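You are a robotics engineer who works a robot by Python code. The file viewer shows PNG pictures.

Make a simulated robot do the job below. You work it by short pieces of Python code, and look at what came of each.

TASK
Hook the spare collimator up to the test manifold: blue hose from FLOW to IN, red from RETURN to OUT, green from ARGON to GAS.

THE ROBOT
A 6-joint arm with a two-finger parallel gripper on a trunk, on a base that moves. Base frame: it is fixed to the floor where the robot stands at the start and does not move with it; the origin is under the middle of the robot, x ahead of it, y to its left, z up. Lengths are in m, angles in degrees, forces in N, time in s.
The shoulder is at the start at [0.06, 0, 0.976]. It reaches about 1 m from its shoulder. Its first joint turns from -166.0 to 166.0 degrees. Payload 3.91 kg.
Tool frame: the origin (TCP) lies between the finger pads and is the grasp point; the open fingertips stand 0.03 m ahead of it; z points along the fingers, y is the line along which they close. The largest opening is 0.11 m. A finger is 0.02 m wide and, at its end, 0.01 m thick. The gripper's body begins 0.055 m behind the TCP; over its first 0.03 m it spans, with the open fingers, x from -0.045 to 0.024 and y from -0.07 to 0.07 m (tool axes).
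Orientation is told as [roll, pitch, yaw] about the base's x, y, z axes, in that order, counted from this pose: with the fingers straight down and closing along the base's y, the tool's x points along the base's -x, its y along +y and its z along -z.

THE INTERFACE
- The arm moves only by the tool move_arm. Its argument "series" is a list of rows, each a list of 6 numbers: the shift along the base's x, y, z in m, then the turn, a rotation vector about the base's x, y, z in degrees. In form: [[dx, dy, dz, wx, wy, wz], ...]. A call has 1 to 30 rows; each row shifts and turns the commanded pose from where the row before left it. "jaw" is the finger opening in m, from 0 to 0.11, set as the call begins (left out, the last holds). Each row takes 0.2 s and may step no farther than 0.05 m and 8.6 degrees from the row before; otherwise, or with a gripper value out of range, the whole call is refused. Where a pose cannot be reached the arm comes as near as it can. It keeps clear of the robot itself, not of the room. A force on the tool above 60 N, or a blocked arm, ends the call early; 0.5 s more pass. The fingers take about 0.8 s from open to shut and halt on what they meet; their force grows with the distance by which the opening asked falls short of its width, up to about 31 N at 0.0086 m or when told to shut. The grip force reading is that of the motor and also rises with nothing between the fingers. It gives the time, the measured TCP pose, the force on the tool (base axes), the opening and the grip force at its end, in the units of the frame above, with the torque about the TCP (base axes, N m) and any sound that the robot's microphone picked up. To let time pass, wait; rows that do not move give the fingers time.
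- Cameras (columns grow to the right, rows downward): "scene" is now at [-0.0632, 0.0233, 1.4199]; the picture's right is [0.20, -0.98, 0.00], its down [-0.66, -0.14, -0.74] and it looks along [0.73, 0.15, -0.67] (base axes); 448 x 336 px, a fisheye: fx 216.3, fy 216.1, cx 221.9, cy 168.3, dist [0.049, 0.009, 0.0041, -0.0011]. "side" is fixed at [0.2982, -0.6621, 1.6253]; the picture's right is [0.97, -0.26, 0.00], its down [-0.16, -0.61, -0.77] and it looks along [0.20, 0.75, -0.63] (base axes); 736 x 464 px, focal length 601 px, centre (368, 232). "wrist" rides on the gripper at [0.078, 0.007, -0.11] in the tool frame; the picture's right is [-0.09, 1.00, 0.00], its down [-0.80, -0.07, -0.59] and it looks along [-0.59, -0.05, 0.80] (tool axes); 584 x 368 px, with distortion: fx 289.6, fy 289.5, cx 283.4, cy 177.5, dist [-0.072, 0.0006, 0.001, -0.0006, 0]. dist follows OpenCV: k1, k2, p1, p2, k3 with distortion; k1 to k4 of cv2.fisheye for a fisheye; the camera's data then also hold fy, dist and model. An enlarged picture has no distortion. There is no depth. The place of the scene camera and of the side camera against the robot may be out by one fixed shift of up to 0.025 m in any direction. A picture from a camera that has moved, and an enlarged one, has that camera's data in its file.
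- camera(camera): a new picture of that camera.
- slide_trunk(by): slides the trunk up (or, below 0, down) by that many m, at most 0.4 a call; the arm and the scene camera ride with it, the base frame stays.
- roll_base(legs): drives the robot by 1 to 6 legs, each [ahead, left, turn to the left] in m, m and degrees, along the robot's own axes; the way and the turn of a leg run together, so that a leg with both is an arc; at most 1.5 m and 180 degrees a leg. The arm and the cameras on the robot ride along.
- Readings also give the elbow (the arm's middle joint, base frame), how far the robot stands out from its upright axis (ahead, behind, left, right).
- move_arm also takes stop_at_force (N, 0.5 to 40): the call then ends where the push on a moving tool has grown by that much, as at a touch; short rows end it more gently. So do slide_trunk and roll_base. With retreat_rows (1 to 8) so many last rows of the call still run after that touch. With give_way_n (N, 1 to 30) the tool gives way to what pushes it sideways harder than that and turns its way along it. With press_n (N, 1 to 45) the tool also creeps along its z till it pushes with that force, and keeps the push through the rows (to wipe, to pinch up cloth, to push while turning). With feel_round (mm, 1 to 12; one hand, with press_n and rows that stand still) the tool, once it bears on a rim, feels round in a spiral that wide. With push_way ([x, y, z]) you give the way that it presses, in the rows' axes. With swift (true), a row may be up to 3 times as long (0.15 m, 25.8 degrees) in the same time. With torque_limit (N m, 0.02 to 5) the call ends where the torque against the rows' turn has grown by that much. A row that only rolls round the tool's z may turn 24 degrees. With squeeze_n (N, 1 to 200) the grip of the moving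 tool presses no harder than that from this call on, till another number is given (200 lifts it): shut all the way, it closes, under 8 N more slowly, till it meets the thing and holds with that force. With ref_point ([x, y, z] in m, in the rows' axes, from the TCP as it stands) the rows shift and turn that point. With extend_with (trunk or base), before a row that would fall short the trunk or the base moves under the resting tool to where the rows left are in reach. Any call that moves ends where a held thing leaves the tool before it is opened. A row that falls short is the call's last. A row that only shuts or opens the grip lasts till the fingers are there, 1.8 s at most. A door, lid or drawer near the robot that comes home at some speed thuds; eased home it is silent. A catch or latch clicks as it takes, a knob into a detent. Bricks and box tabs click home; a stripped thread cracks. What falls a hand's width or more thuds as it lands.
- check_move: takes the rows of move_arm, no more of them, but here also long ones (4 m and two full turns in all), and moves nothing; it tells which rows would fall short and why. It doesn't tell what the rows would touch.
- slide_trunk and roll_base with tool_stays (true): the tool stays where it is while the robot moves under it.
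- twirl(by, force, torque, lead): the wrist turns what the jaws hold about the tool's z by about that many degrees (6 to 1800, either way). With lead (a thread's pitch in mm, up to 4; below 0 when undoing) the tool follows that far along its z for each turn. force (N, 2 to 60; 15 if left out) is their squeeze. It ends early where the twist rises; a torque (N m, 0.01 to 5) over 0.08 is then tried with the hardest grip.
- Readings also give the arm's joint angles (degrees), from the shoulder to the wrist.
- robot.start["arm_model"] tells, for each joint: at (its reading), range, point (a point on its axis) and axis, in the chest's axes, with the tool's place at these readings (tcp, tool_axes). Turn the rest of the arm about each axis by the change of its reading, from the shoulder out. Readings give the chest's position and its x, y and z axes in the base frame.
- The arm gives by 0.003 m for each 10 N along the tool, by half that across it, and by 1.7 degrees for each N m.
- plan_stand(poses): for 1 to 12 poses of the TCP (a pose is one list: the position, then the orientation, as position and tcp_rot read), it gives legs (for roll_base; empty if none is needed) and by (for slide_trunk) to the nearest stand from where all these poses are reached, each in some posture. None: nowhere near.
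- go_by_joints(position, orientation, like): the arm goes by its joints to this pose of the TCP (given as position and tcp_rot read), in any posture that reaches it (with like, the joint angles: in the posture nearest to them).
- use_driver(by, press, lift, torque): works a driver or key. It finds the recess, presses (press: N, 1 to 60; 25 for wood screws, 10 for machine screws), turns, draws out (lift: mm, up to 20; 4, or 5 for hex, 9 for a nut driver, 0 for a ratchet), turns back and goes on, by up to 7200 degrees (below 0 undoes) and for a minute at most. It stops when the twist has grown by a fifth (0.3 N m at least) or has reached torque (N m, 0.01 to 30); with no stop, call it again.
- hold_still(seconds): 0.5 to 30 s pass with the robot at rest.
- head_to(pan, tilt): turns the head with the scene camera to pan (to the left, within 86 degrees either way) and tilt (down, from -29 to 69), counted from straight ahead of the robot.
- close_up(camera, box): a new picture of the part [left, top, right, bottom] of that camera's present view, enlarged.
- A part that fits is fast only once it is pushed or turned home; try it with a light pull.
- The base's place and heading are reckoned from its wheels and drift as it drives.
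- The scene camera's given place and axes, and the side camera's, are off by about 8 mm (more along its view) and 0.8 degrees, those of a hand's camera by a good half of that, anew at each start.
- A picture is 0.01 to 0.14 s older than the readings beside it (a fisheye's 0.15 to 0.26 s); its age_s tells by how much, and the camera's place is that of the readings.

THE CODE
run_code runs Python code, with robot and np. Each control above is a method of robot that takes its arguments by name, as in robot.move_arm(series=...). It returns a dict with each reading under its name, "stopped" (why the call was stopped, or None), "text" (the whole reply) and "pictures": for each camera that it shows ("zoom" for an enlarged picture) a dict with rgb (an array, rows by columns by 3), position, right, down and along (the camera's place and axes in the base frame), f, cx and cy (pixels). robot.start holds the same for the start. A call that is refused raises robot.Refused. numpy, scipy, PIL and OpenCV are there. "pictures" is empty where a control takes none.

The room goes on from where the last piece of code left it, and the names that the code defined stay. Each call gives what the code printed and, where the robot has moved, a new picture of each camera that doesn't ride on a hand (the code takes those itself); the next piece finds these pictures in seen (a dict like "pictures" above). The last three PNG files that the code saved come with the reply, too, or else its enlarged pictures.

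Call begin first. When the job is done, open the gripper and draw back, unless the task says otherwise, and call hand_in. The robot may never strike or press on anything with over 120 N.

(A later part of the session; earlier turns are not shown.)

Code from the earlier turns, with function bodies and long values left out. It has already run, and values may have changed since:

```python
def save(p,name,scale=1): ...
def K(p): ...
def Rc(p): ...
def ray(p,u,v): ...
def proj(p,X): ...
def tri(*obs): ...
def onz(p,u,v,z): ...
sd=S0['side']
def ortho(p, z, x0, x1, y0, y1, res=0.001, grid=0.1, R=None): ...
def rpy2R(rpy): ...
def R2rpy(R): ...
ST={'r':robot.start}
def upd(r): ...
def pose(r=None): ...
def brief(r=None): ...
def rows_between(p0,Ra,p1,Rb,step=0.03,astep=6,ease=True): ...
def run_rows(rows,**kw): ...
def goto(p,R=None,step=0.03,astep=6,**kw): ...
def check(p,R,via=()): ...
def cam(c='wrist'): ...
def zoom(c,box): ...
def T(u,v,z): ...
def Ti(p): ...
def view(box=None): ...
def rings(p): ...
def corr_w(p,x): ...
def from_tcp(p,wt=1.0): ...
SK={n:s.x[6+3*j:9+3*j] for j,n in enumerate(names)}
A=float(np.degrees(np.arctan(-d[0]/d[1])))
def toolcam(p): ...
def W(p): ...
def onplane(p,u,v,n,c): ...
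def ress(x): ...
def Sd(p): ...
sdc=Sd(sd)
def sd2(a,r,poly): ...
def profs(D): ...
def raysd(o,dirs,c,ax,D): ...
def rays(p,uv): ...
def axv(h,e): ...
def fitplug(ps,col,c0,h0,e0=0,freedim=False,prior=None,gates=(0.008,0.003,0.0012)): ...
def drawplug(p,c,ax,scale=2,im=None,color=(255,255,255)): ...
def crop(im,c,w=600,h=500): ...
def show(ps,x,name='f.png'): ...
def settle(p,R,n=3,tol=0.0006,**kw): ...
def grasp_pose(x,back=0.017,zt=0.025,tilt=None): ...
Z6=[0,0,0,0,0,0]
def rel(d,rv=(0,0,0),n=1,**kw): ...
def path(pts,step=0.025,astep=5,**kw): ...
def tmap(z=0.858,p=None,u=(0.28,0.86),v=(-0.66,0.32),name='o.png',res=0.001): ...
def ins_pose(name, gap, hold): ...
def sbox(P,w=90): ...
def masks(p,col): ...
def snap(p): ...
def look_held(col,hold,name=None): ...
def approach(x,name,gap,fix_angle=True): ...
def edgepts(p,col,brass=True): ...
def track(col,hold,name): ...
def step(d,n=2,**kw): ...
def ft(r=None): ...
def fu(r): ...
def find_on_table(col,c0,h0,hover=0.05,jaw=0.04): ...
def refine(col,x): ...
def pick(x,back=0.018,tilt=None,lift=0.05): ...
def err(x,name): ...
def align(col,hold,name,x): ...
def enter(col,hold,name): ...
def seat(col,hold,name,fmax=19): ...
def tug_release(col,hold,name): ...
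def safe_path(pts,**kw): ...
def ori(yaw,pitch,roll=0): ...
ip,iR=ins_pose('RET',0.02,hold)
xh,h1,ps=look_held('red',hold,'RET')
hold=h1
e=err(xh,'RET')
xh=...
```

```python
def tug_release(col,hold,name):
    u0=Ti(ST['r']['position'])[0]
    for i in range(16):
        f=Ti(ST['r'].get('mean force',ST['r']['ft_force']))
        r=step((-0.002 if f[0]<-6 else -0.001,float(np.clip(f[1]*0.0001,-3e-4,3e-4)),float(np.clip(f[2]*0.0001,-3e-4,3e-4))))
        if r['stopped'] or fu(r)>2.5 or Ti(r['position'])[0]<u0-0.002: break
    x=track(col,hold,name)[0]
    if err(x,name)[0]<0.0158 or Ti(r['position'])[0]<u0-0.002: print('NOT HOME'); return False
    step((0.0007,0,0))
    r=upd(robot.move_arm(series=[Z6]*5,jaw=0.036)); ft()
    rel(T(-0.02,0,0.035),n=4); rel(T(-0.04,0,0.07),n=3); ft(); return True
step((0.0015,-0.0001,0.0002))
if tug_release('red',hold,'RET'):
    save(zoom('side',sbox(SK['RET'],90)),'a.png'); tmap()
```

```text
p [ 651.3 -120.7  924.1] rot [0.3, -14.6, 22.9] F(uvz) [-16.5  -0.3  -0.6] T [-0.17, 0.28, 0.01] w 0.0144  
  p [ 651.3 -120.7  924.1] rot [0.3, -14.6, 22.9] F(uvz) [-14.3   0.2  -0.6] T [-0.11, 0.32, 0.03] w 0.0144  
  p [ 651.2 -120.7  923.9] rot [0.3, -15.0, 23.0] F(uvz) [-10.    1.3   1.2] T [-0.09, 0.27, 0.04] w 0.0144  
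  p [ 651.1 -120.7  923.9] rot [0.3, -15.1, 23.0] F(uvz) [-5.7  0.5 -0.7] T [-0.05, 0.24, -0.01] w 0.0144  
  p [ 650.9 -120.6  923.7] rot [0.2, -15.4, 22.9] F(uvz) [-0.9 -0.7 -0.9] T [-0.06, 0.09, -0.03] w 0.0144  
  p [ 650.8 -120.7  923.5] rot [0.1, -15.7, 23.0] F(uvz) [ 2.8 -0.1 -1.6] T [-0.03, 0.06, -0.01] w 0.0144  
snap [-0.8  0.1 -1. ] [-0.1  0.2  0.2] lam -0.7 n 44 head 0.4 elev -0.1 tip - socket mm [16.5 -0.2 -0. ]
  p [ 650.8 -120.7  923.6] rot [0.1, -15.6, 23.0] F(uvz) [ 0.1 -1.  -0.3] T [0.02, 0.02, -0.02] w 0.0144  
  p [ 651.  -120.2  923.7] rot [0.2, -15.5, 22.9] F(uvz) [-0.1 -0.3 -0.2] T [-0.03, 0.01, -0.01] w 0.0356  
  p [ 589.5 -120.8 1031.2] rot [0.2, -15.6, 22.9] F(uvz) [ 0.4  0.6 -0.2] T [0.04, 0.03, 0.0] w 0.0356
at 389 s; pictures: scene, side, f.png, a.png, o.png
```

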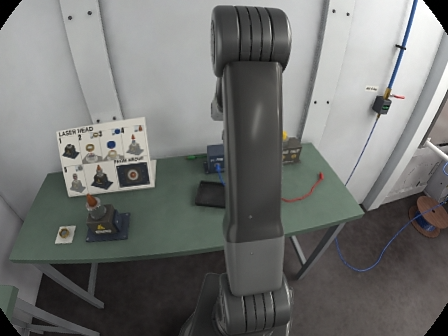

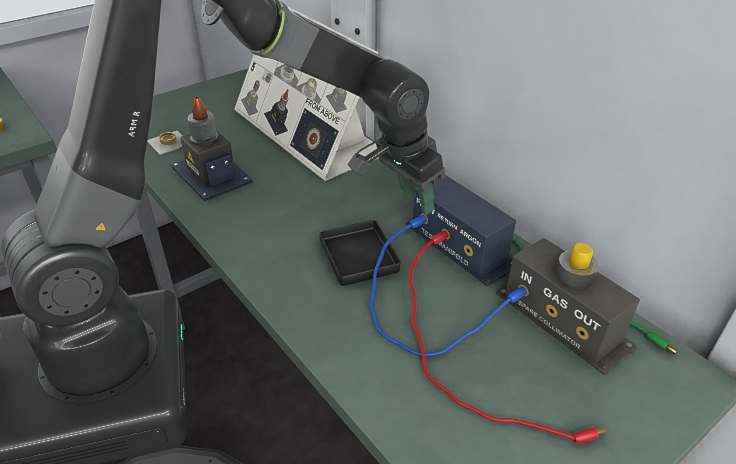

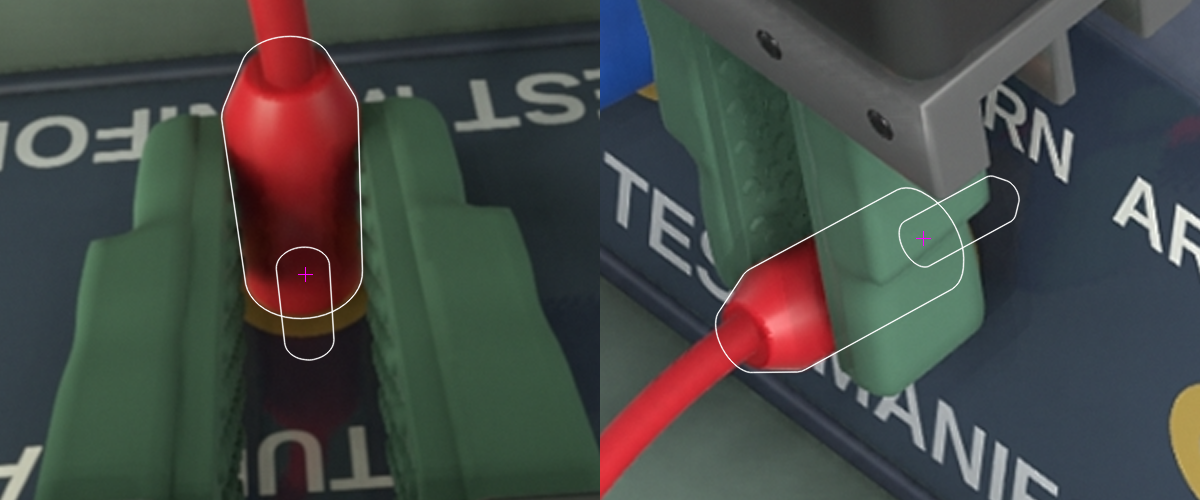

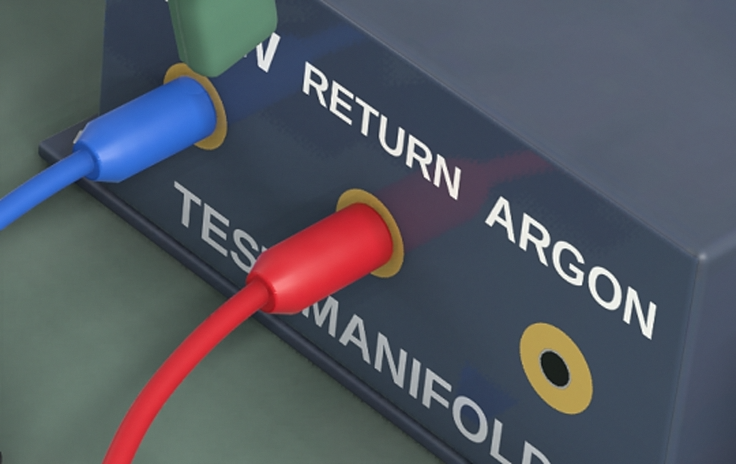

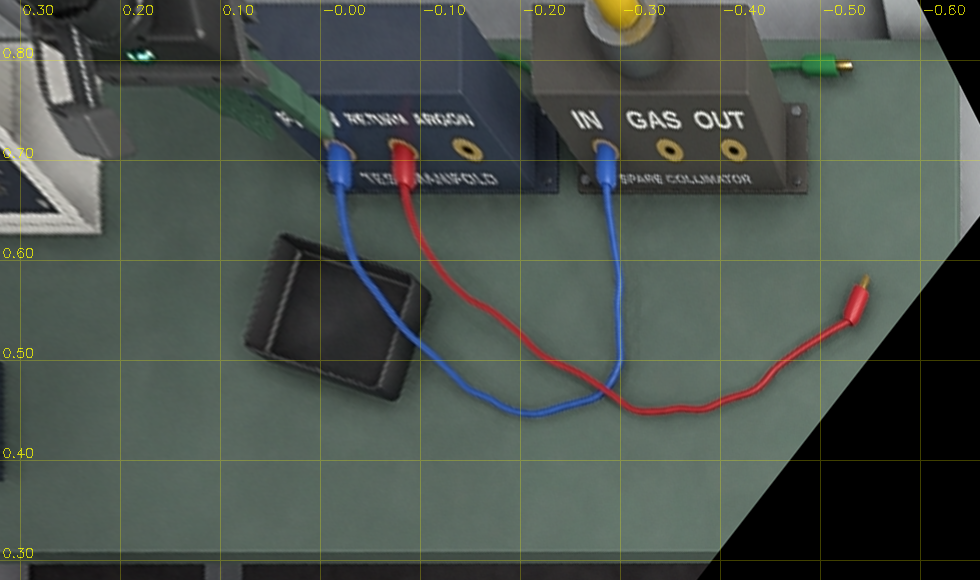

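```python
xr,zs=find_on_table('red',T(0.571,-0.542,0.858),A-20)
gp,gR=grasp_pose(xr)
r=safe_path([(T(0.54,-0.32,1.05),[0,-15,12]),(gp+[0,0,0.09],gR),(gp+[0,0,0.035],gR)],jaw=0.04)
xr=refine('red',xr)
```

```text
fit n [272] rms mm 0.21 c [ 0.7364 -0.2752  0.858 ] T [ 0.5697 -0.5417  0.858 ] head 2.1 elev -2.2 
  p [ 548.7 -533.4  914.2] rot [-0.1, -15.0, 2.1] F(uvz) [-0.1 -0.2 -0.6] T [0.03, -0.01, 0.01] w 0.0406  
Traceback (most recent call last):
  File "code57", line 5, in <module>
    xr=refine('red',xr)
  File "code27", line 6, in refine
    p,z=view([190,50,390,210]); zs=zoom('side',sbox(x[:3],100)); ps=[W(z),Sd(zs)]
                                   ~~~~^^^^^^^^^^^^^^^^^^^^^^^^
  File "code4", line 42, in zoom
    return robot.close_up(camera=c,box=[float(b) for b in box])['pictures']['zoom']
           ~~~~~~~~~~~~~~^^^^^^^^^^^^^^^^^^^^^^^^^^^^^^^^^^^^^^
Refused: 464.33951086427203 is not a number from 0 to 464
at 395 s; pictures: scene, side, 482_zoom.png, 487_zoom.png
```

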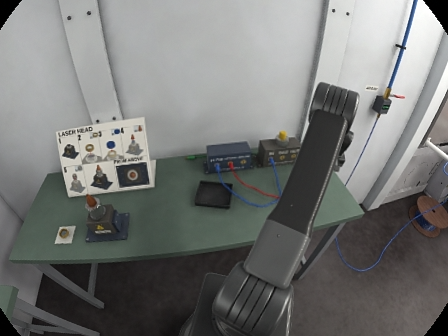

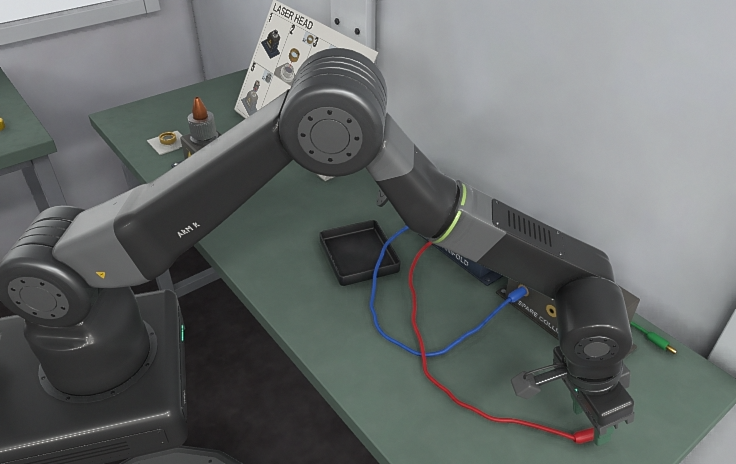

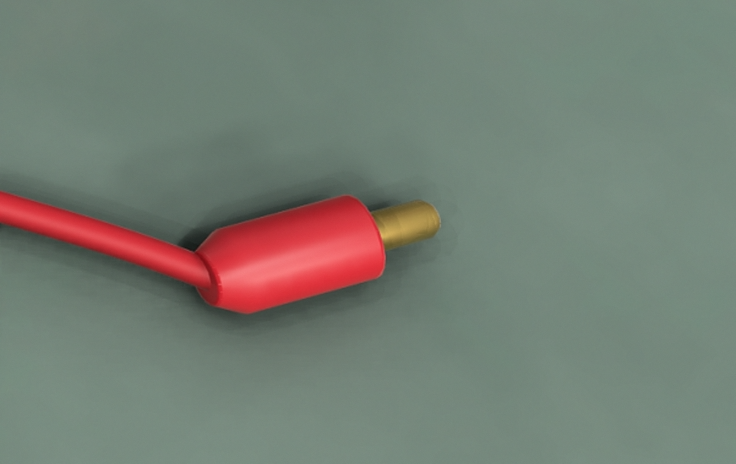

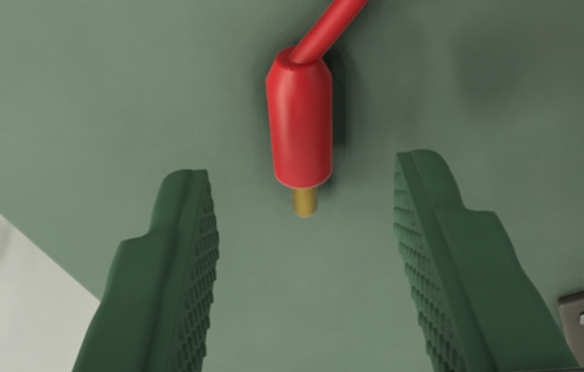

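```python
def sbox(P,w=90):
    c=proj(Sd(sd),P)[0]; h=w*464/736; c=[np.clip(c[0],w/2+.1,736-w/2-.1),np.clip(c[1],h/2+.1,464-h/2-.1)]; return [c[0]-w/2,c[1]-h/2,c[0]+w/2,c[1]+h/2]
xr=refine('red',xr)
pick(xr)
if 0.013<ST['r']['width']<0.0165:
    hold=dict(c=np.array([-0.0160,-0.001,0.028]),ax=np.array([-0.962,0.0,0.272]))
    ip,iR=ins_pose('OUT',0.02,hold); print(Ti(ip))
    r=safe_path([(T(0.575,-0.46,0.945),[0,-15,17]),(ip+T(-0.015,0,0.008),iR),(ip,iR)],step=0.012,astep=3)
    xh,h1,ps=look_held('red',hold,'OUT')
```

```text
fit n [185, 165] rms mm 0.36 c [ 0.7373 -0.2754  0.8588] T [ 0.5704 -0.5423  0.8588] head 1.0 elev 0.8 
  p [ 548.5 -532.6  881. ] rot [0.1, -15.2, 1.1] F(uvz) [ 0.6 -0.6  0.3] T [0.0, 0.0, 0.0] w 0.0406 stopped in row 11: the force on the tool changed by as much as was asked; the commanded pose now lies on the row's line, as far along as the tool got 
  p [ 547.9 -532.5  883.6] rot [0.2, -15.1, 1.1] F(uvz) [ 0.   0.1 -0. ] T [0.01, 0.0, 0.01] w 0.0145  
  p [ 546.8 -532.1  933.5] rot [0.2, -15.1, 1.1] F(uvz) [-0.4  1.  -0.4] T [0.0, 0.04, -0.01] w 0.0145  
[ 0.6122 -0.4304  0.9232]
  p [ 614.8 -429.8  922.3] rot [-0.3, -15.9, 22.9] F(uvz) [-0.4  0.1 -0.2] T [0.01, 0.03, -0.01] w 0.0145  
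snap [-0.7 -0.4 -1.1] None
fit n [173, 87] rms mm 0.27 c [ 0.7549 -0.1473  0.8994] T [ 0.6368 -0.4314  0.8994] head 22.7 elev 1.2 
in tool {'c': array([-0.0163, -0.0013,  0.0275]), 'ax': array([-0.9666, -0.0013,  0.2564])}
tip - socket (u,v,z) mm [-18.431   -0.0276  -0.8443]
at 410 s; pictures: scene, side, f.png
```

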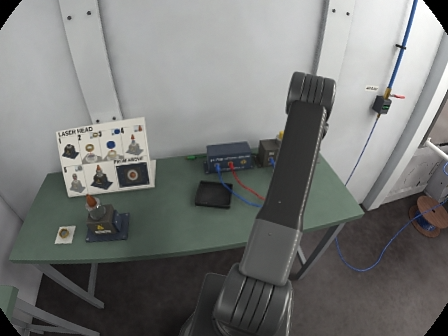

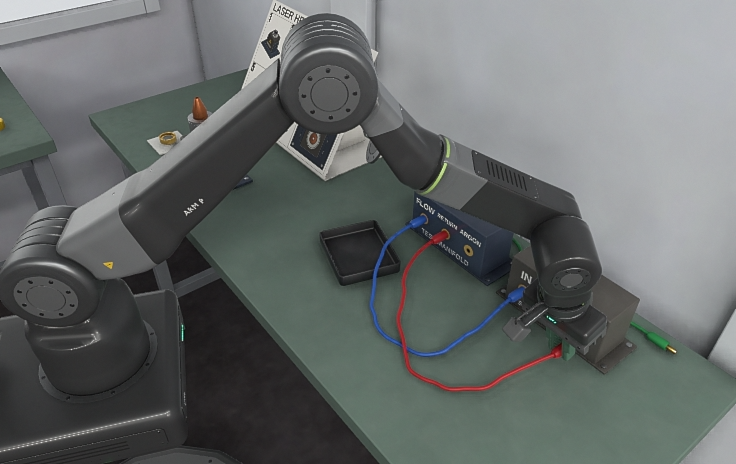

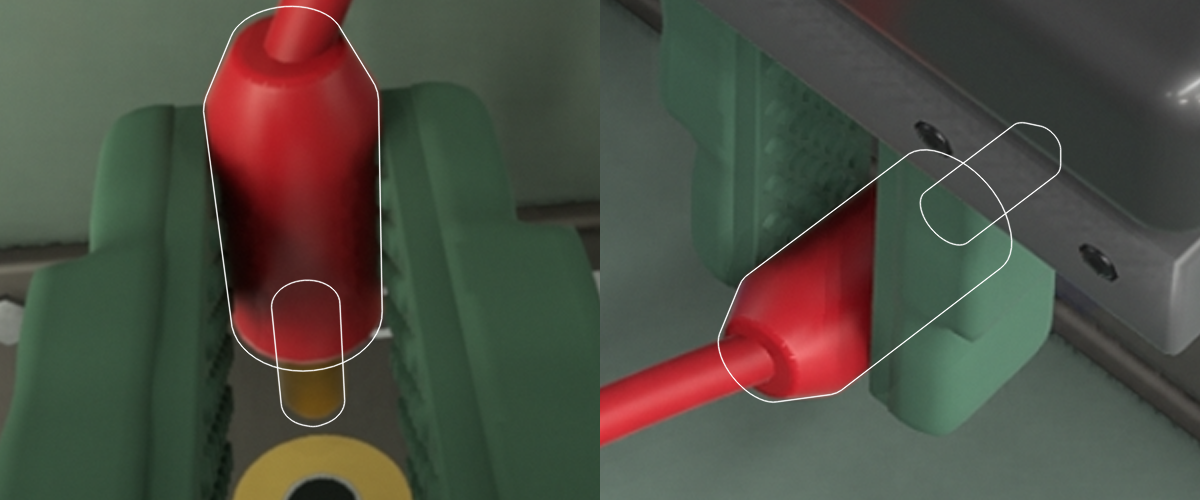

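```python
hold=dict(c=np.array([-0.0158,-0.0012,0.0278]),ax=np.array([-0.963,0.0,0.269]))
xh,ps=track('red',hold,'OUT')
xh=align('red',hold,'OUT',xh)
e=err(xh,'OUT')
if abs(e[1])<0.0012 and abs(e[2])<0.0013:
    xh=enter('red',hold,'OUT')
    if err(xh,'OUT')[0]>0.002: xh,ok=seat('red',hold,'OUT')
```

```text
snap [-0.6 -0.4 -1.1] None lam 0.9 n 54 head -0.3 elev 0.4 tip - socket mm [-18.1  -0.   -1.9]
snap [-0.6 -0.5 -1.2] None lam 0.2 n 53 head -0.3 elev 0.4 tip - socket mm [-5.3  0.5 -0.3]
  p [ 628.2 -429.7  923.1] rot [-0.3, -16.0, 22.9] F(uvz) [ 0.3  0.1 -0.4] T [-0.02, 0.0, 0.03] w 0.0145  
  p [ 631.1 -428.8  924.2] rot [-0.3, -16.0, 22.9] F(uvz) [-0.3 -0.1 -0. ] T [0.02, 0.03, 0.0] w 0.0145  
  p [ 631.5 -428.7  922.5] rot [-0.3, -16.0, 22.9] F(uvz) [-0.1 -0.2 -0.3] T [0.01, 0.0, 0.0] w 0.0145  
  p [ 633.8 -429.5  923.5] rot [-0.3, -16.0, 22.9] F(uvz) [ 0.1  0.2 -0.3] T [0.0, -0.02, 0.01] w 0.0145  
snap [-0.5 -0.7 -1.2] None lam -0.2 n 53 head -0.3 elev 0.4 tip - socket mm [ 0.9  0.  -0.9]
at 417 s; pictures: scene, side, f.png
```

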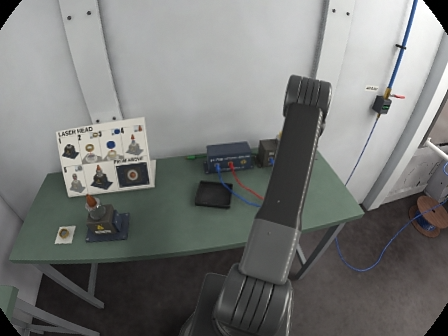

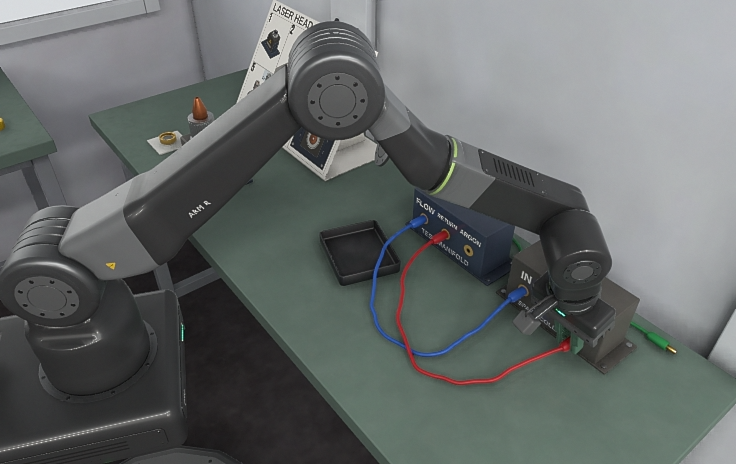

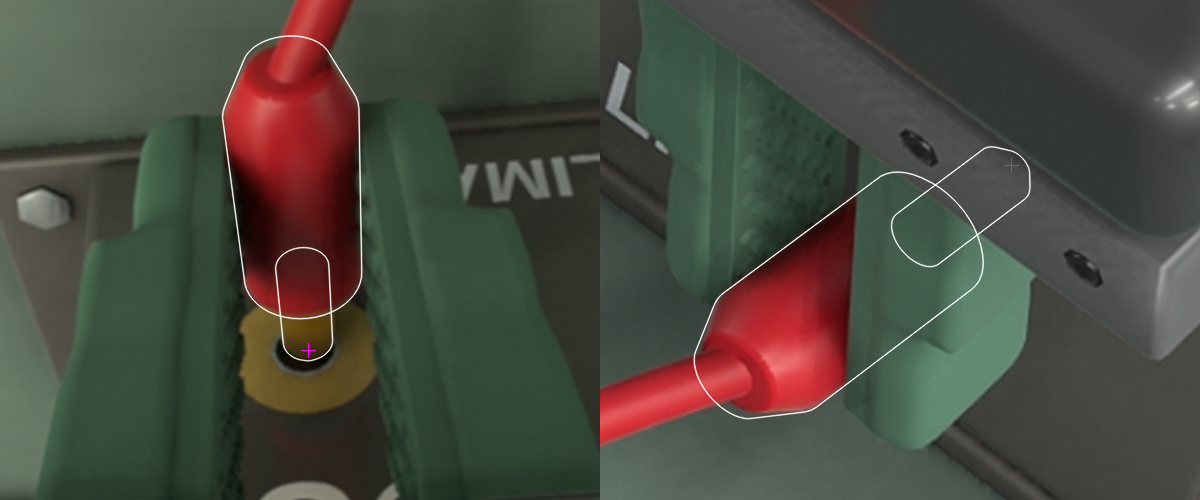

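```python
step((0.0015,-0.0002,0.0006),stop_at_force=7); r=step((0.002,0,0.0002),stop_at_force=7)
xh,ps=track('red',hold,'OUT')
if err(xh,'OUT')[0]>0.002 and not r['stopped']: xh,ok=seat('red',hold,'OUT')
```

```text
p [ 635.3 -430.6  922.8] rot [-0.3, -16.0, 22.9] F(uvz) [-1.2 -0.5  0.4] T [-0.01, 0.0, -0.03] w 0.0145  
  p [ 638.9 -429.8  925.4] rot [-0.3, -15.9, 22.7] F(uvz) [-1.6 -1.   1.4] T [-0.04, 0.01, -0.02] w 0.0145  
snap [-1.3 -1.  -2.1] None lam 0.3 n 54 head -0.4 elev 0.3 tip - socket mm [ 5.3 -0.4 -0.3]
  p [ 640.  -429.2  923.4] rot [-0.2, -15.9, 22.8] F(uvz) [-4.6 -0.   1.6] T [0.03, 0.05, -0.01] w 0.0145  
  p [ 641.1 -430.   923.6] rot [-0.2, -15.9, 22.8] F(uvz) [-2.9 -0.4  0.1] T [0.01, 0.04, -0.03] w 0.0145  
  p [ 644.  -430.3  923.6] rot [-0.2, -15.8, 22.8] F(uvz) [-4.3 -0.3 -0.4] T [-0.03, 0.09, 0.02] w 0.0145  
  p [ 644.1 -430.1  924.2] rot [-0.3, -15.8, 22.8] F(uvz) [-7.6 -0.8  1.7] T [-0.07, 0.09, -0.04] w 0.0145  
  p [ 644.8 -428.9  923.5] rot [-0.2, -15.5, 22.8] F(uvz) [-10.    0.9   1.1] T [-0.06, 0.17, 0.0] w 0.0145  
  p [ 646.3 -429.9  925.3] rot [-0.1, -15.2, 22.7] F(uvz) [-13.1  -0.4   1.4] T [-0.14, 0.27, -0.01] w 0.0145  
  p [ 648.8 -429.6  924.5] rot [-0.2, -15.4, 22.8] F(uvz) [-10.1  -0.9   3. ] T [-0.08, 0.14, -0.02] w 0.0145  {'heard': 'snap'}
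  p [ 650.9 -429.2  924.2] rot [-0.1, -15.2, 22.9] F(uvz) [-12.3  -0.4   1.9] T [-0.08, 0.24, 0.01] w 0.0145  
  p [ 651.  -429.2  924.2] rot [-0.1, -15.1, 22.8] F(uvz) [-14.3  -0.2   1.6] T [-0.1, 0.27, 0.02] w 0.0145  
snap heard: True
snap [-0.5 -0.9 -1.2] None lam 0.6 n 55 head -0.3 elev -0.5 tip - socket mm [17.7 -0.3 -0.8]
at 430 s; pictures: scene, side, f.png
```

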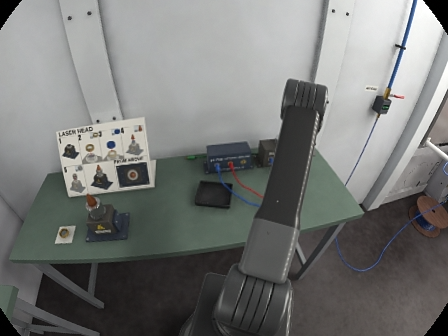

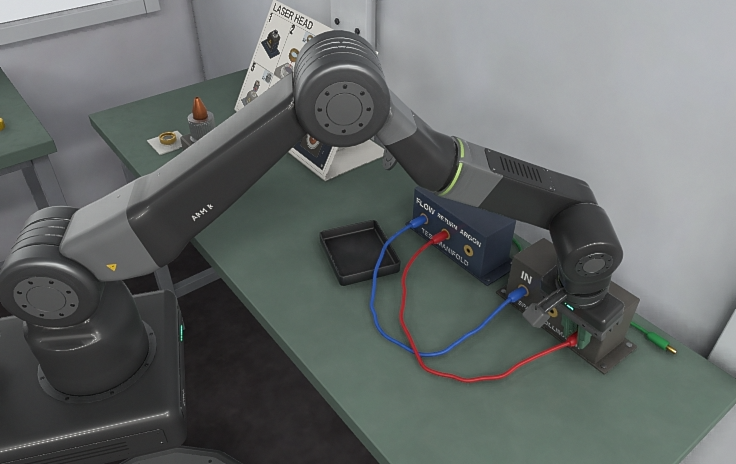

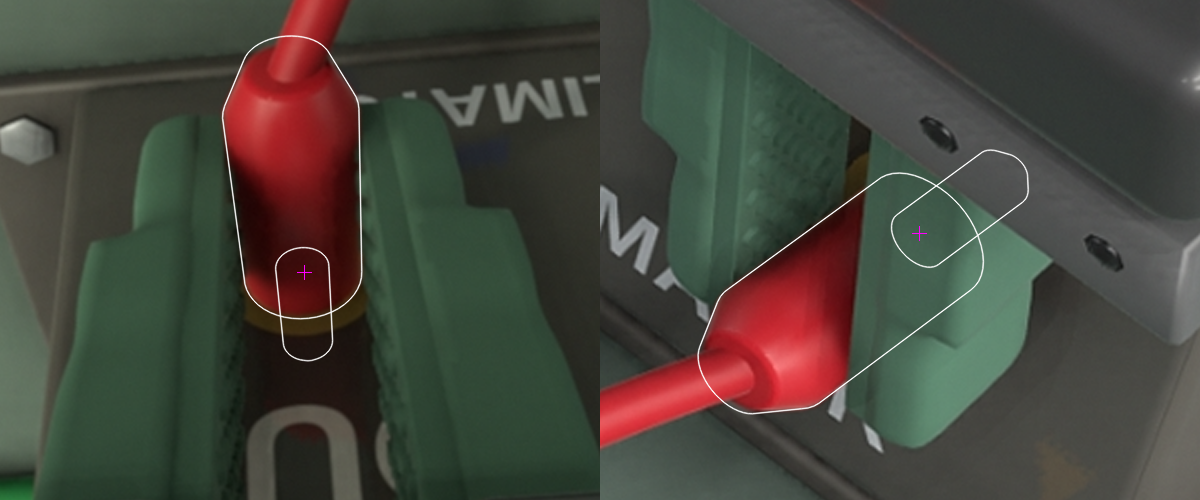

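```python
if tug_release('red',hold,'OUT'):
    r=safe_path([(T(0.60,-0.43,1.14),[0,-10,23]),(T(0.66,-0.42,1.17),[0,0,23])],jaw=0.09)
    g1,z=view([130,0,460,210]); g1z=z; save(z,'a.png',2)
    r=safe_path([(T(0.66,-0.02,1.17),[0,0,23])])
    g2,z=view([130,0,460,210]); g2z=z; save(z,'b.png',2); save(g2,'w.png',2)
```

```text
p [ 651.  -429.2  924.2] rot [-0.1, -15.2, 22.9] F(uvz) [-12.    1.1   1.1] T [-0.1, 0.3, 0.07] w 0.0145  
  p [ 650.9 -429.2  924.1] rot [-0.1, -15.4, 22.9] F(uvz) [-6.1 -0.9 -0.7] T [-0.11, 0.26, 0.01] w 0.0145  
  p [ 650.8 -429.1  924. ] rot [-0.1, -15.5, 23.0] F(uvz) [-2.6 -1.2  0.2] T [-0.06, 0.12, 0.01] w 0.0145  
  p [ 650.7 -429.1  923.9] rot [-0.3, -15.8, 22.8] F(uvz) [-0.2 -2.   0.4] T [-0.04, 0.06, -0.02] w 0.0145  
  p [ 650.6 -429.1  923.8] rot [-0.2, -15.9, 22.9] F(uvz) [ 2.9 -0.6 -0.5] T [-0.02, 0.0, 0.0] w 0.0145  
snap [-0.2 -1.1 -1.2] None lam 0.5 n 53 head -0.2 elev 0.4 tip - socket mm [17.7 -0.3 -0.7]
  p [ 650.7 -429.2  923.9] rot [-0.1, -15.8, 22.9] F(uvz) [ 1.4  1.2 -2.5] T [0.03, 0.06, 0.04] w 0.0145  
  p [ 649.2 -430.5  925.6] rot [-0.1, -15.8, 22.9] F(uvz) [ 0.1  0.4 -0.8] T [0.02, 0.01, 0.03] w 0.036  
  p [ 588.  -430.3 1030. ] rot [-0.1, -15.8, 22.9] F(uvz) [ 0.7 -0.7 -0.5] T [0.03, 0.01, 0.01] w 0.036  
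  p [ 659.1 -420.4 1168.5] rot [0.1, 0.1, 23.1] F(uvz) [-0.7 -0.1  0.4] T [-0.02, -0.01, 0.0] w 0.0901  
  p [ 661.6  -17.1 1169.4] rot [-0.2, -0.2, 23.0] F(uvz) [-0.6 -1.2  0.6] T [0.02, 0.01, 0.0] w 0.0901
at 450 s; pictures: scene, side, a.png, b.png, w.png
```

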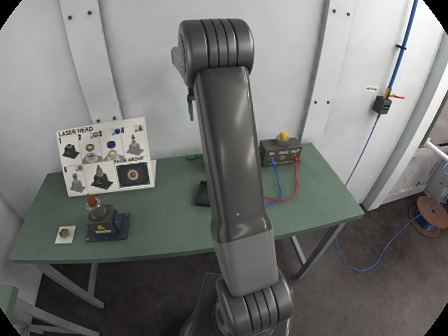

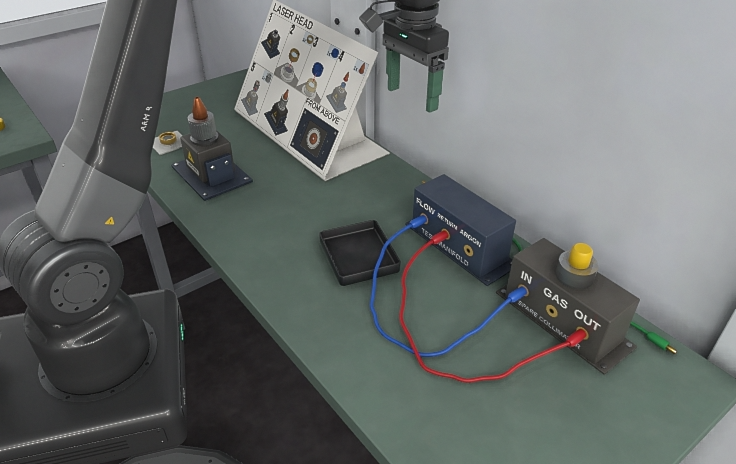

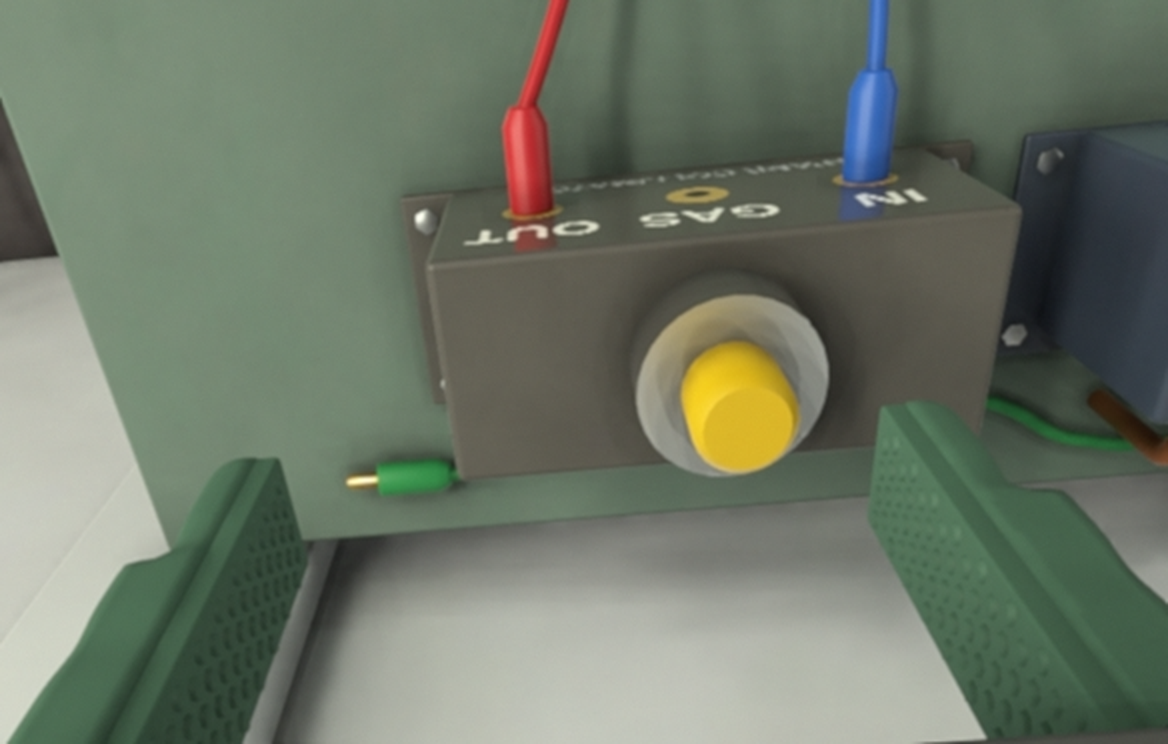

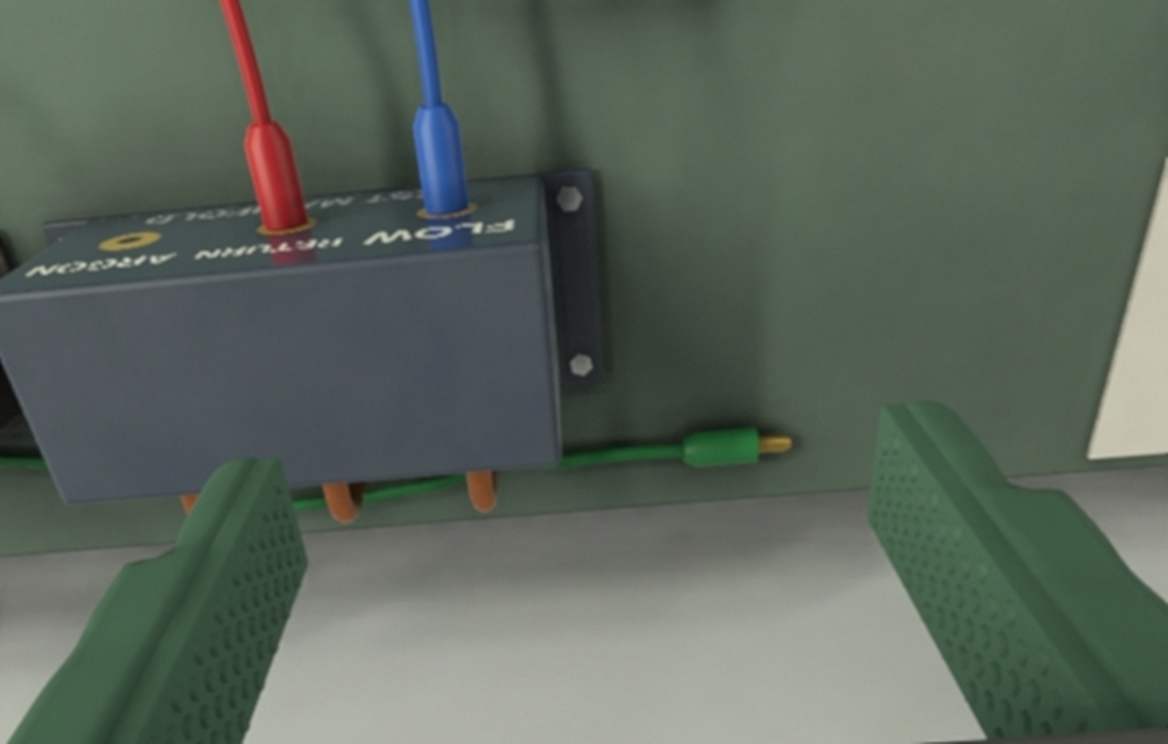

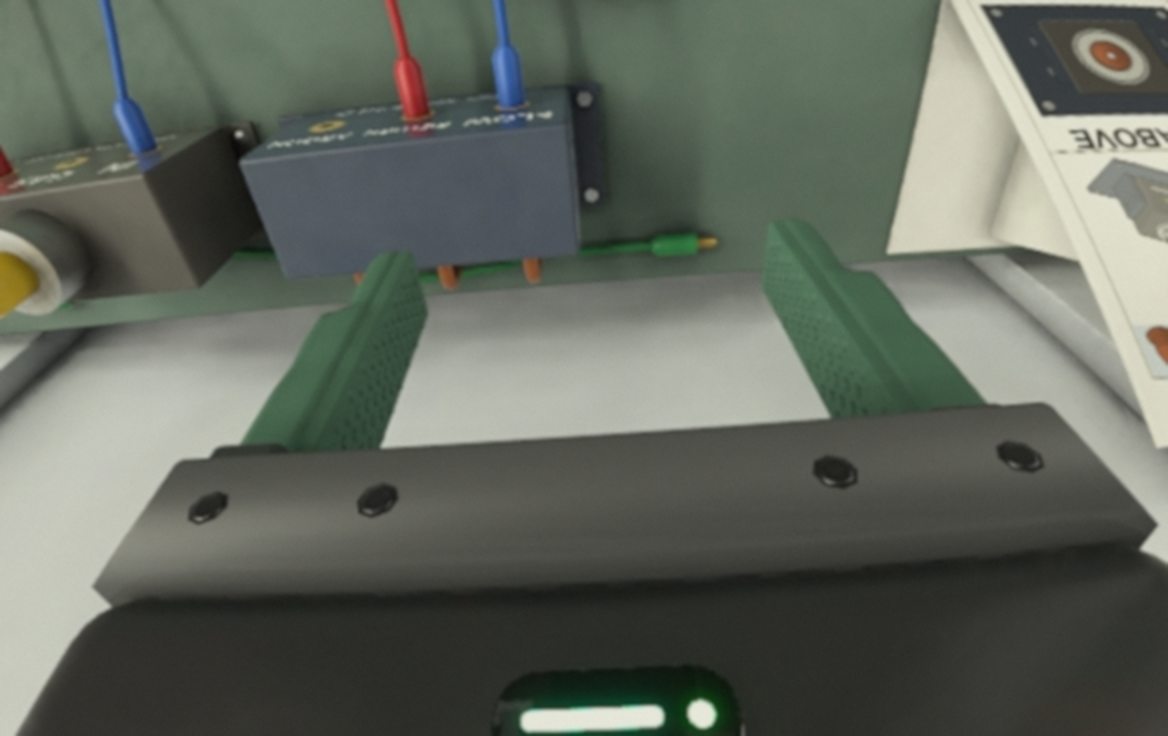

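```python
q=W(g2z)
for n,(u,v,zz) in dict(tip=(791,443,.858),shoulder=(759,445,.858),rear=(685,450,.858),edge=(700,501,.85),card=(1090,458,.852),hose=(320,503,.853),hose2=(600,456,.853),plate=(606,385,.854)).items(): print(n,Ti(onz(q,u/2,v/2,zz)))
print('pipe foot',Ti(onz(W(g1z),1097/2,400/2,.85)),'hose',Ti(onz(W(g1z),1110/2,442/2,.853)))
r=safe_path([(T(0.58,0.0,1.25),[0,-45,40])])
h1_,h1z=view([100,0,500,220]); save(h1z,'a.png',2)
r=safe_path([(T(0.60,-0.35,1.25),[0,-45,10])])
h2_,h2z=view([60,0,460,220]); save(h2z,'b.png',2)
r=safe_path([(T(0.66,-0.50,1.20),[0,-55,20])])
h3_,h3z=view([100,0,500,220]); save(h3z,'c.png',2)
```

```text
tip [0.798  0.0812 0.858 ]
shoulder [0.7977 0.0662 0.858 ]
rear [0.7971 0.0315 0.858 ]
edge [0.8296 0.0398 0.85  ]
card [0.8218 0.2264 0.852 ]
hose [ 0.8122 -0.1486  0.853 ]
hose2 [ 0.7991 -0.0086  0.853 ]
plate [ 0.7633 -0.004   0.854 ]
pipe foot [ 0.7888 -0.1774  0.85  ] hose [ 0.8095 -0.1677  0.853 ]
  p [ 576.7   -1.  1252.3] rot [0.2, -45.0, 39.7] F(uvz) [-0.   0.4 -0.4] T [-0.04, -0.02, -0.02] w 0.0901  
  p [ 602.4 -351.4 1251.3] rot [0.3, -44.8, 10.1] F(uvz) [ 0.5 -0.   0. ] T [0.01, -0.03, -0.02] w 0.0901  
  p [ 659.1 -501.2 1198.1] rot [-0.1, -55.1, 19.8] F(uvz) [-0.8 -0.3  0. ] T [-0.02, 0.0, 0.0] w 0.0901
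at 462 s; pictures: scene, side, a.png, b.png, c.png
```

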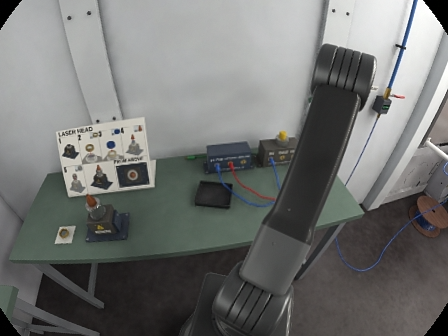

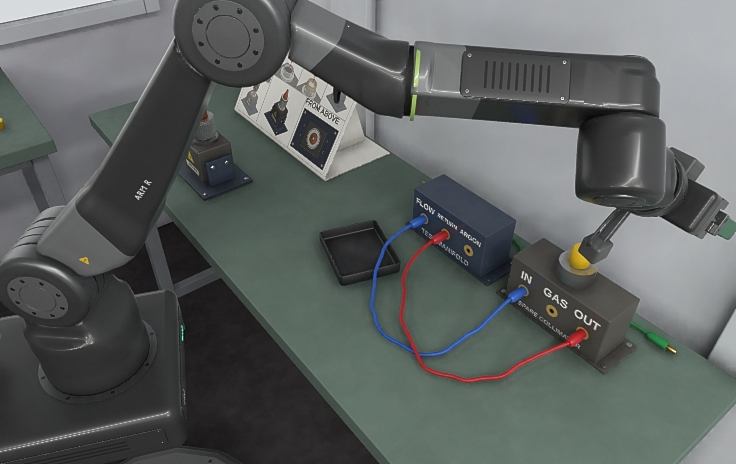

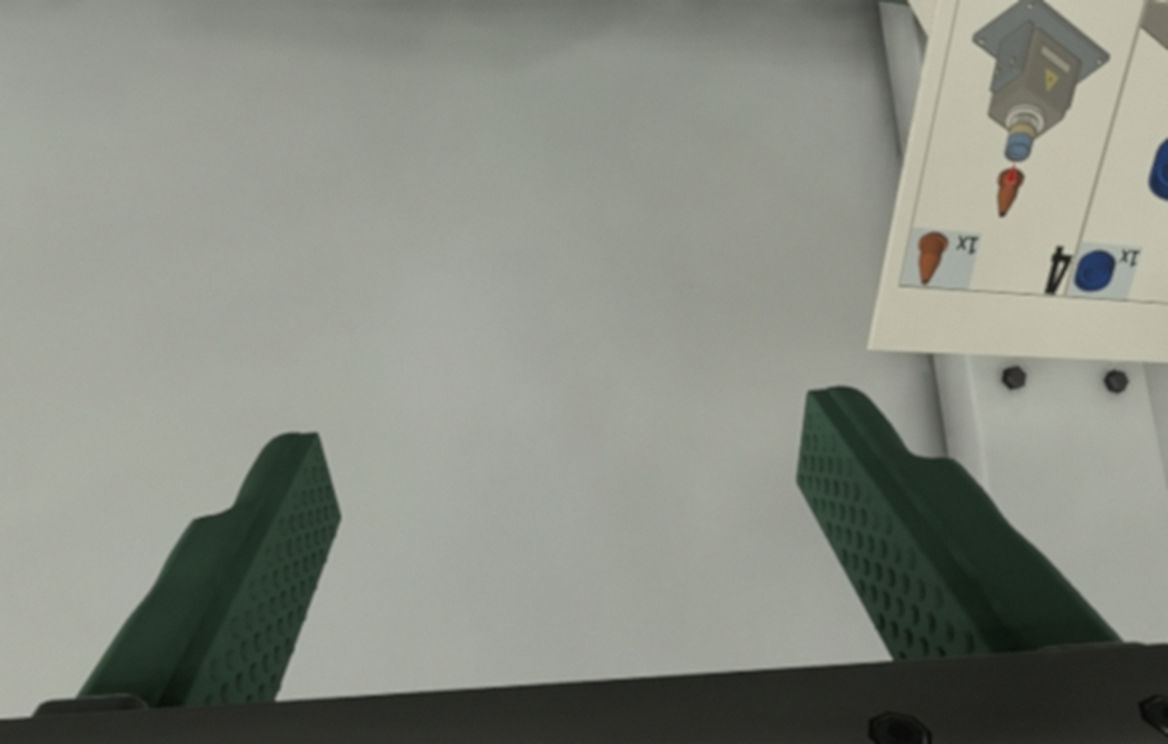

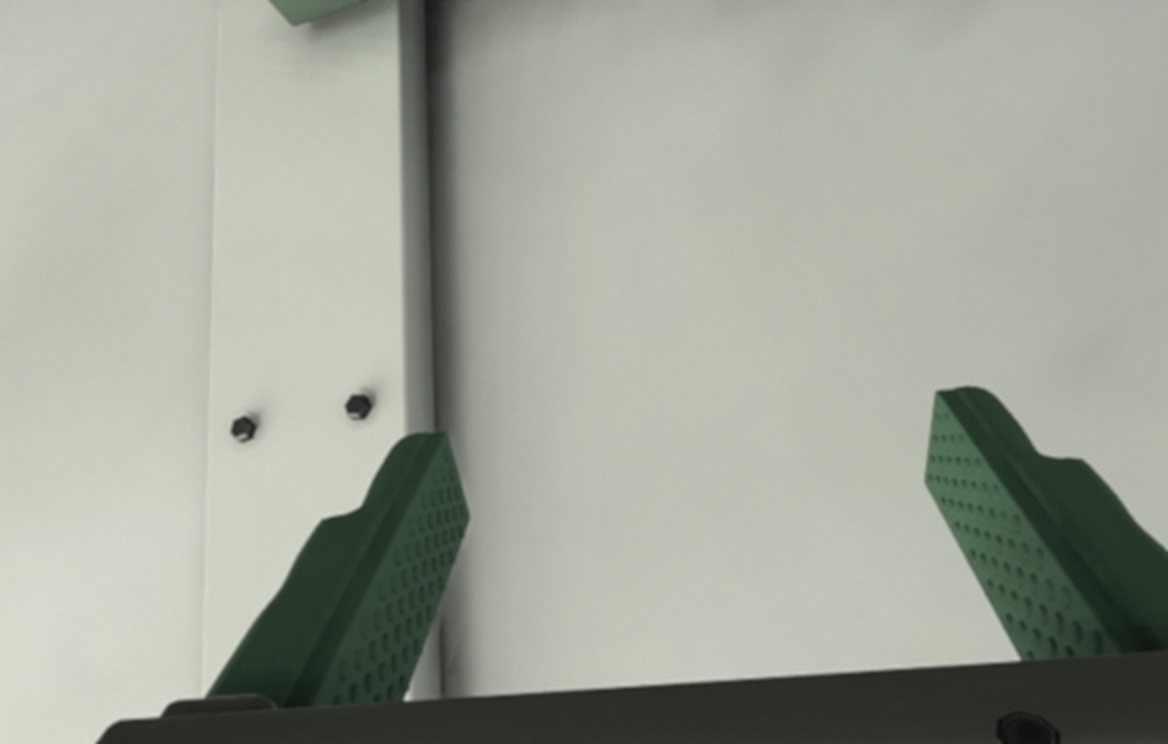

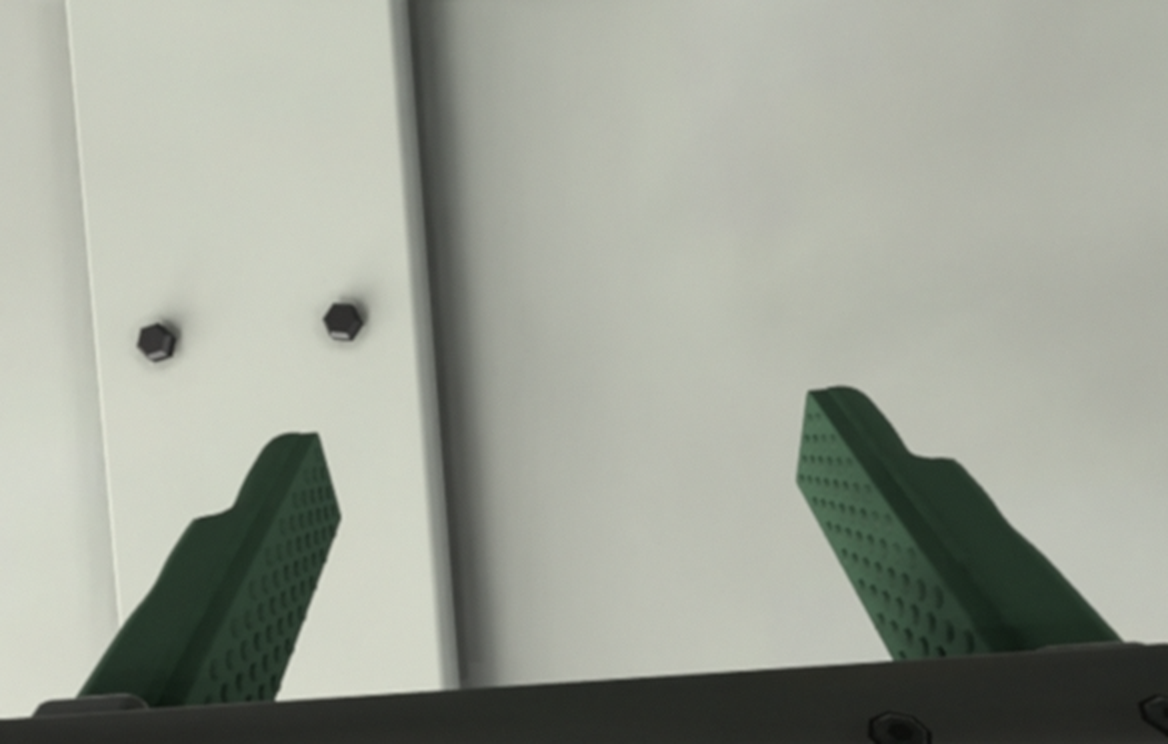

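```python
a,b,c=W(h1z),W(h2z),W(h3z)
X,e=tri((b,358/2,406/2),(c,342/2,320/2)); print('right bolt',Ti(X),e)
X,e=tri((b,243/2,429/2),(c,155/2,341/2)); print('right bolt2',Ti(X),e)
X,e=tri((a,1014/2,377/2),(sdc,357,31)); print('left bolt',Ti(X),e)
def vline(*obs):
    Am=[];bm=[]
    for p,u,v in obs:
        o,d=ray(p,u,v); n=np.array([-d[1],d[0]]); n/=np.linalg.norm(n); Am.append(n); bm.append(n@o[:2])
    return Ti(np.r_[np.linalg.lstsq(np.array(Am),np.array(bm),rcond=None)[0],0])
print('right post/wall',vline((b,433/2,300/2),(c,431/2,320/2)))
print('left post/wall',vline((a,938/2,400/2),(sdc,375,100)))
print('card top corner',Ti(tri((a,868/2,349/2),(sdc,378,52))[0]))
```

```text
right bolt [ 0.843  -0.5986  1.0994] [0.0003, 0.0003]
right bolt2 [ 0.8451 -0.6815  1.0988] [0.0002, 0.0002]
left bolt [0.8499 0.3889 1.0957] [0.001, 0.001]
right post/wall [ 0.8757 -0.5687  0.    ]
left post/wall [0.8712 0.3471 0.    ]
card top corner [0.7849 0.2292 1.1136]
at 462 s; pictures: none, as the robot has not moved
```

```python
xg=fitplug([W(g2z)],'green',T(0.7975,0.066,0.858),A+90,prior=lambda x:np.array([(x[2]-0.858)*3000,x[4]*1.0]),gates=(0.004,0.002,0.001))
gR=ori(xg[3],0,-9); g=xg[:3]-0.018*axv(xg[3],0); g[2]=0.858; gp=g-0.025*gR[:,2]; print(Ti(gp))
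pts=[(T(0.60,-0.30,1.18),[0,-25,40]),(T(0.66,0.03,1.10),ori(100,0,-9)),(T(0.74,0.05,1.04),gR),(gp-0.11*gR[:,2],gR)]
print(check(gp,gR,via=pts))
r=safe_path(pts,jaw=0.03,step=0.02); print(ST['r']['joint angles'])
p,z=view([150,0,430,200]); save(z,'a.png',2); save(zoom('side',[300,0,560,230]),'b.png',2)
```

```text
fit n [37] rms mm 0.46 c [0.7082 0.3725 0.858 ] T [0.7975 0.0652 0.858 ] head 113.8 elev -0.1 
[0.7938 0.0471 0.8827]
every row is in reach
  p [780.1  49.3 992.8] rot [-8.7, -0.1, 113.7] F(uvz) [-0.4 -0.8  0.4] T [0.03, 0.02, 0.04] w 0.0302  
[-34.4, 62.3, 0.0, 43.3, -1.6, 65.8, -78.9]
at 472 s; pictures: scene, side, a.png, b.png
```

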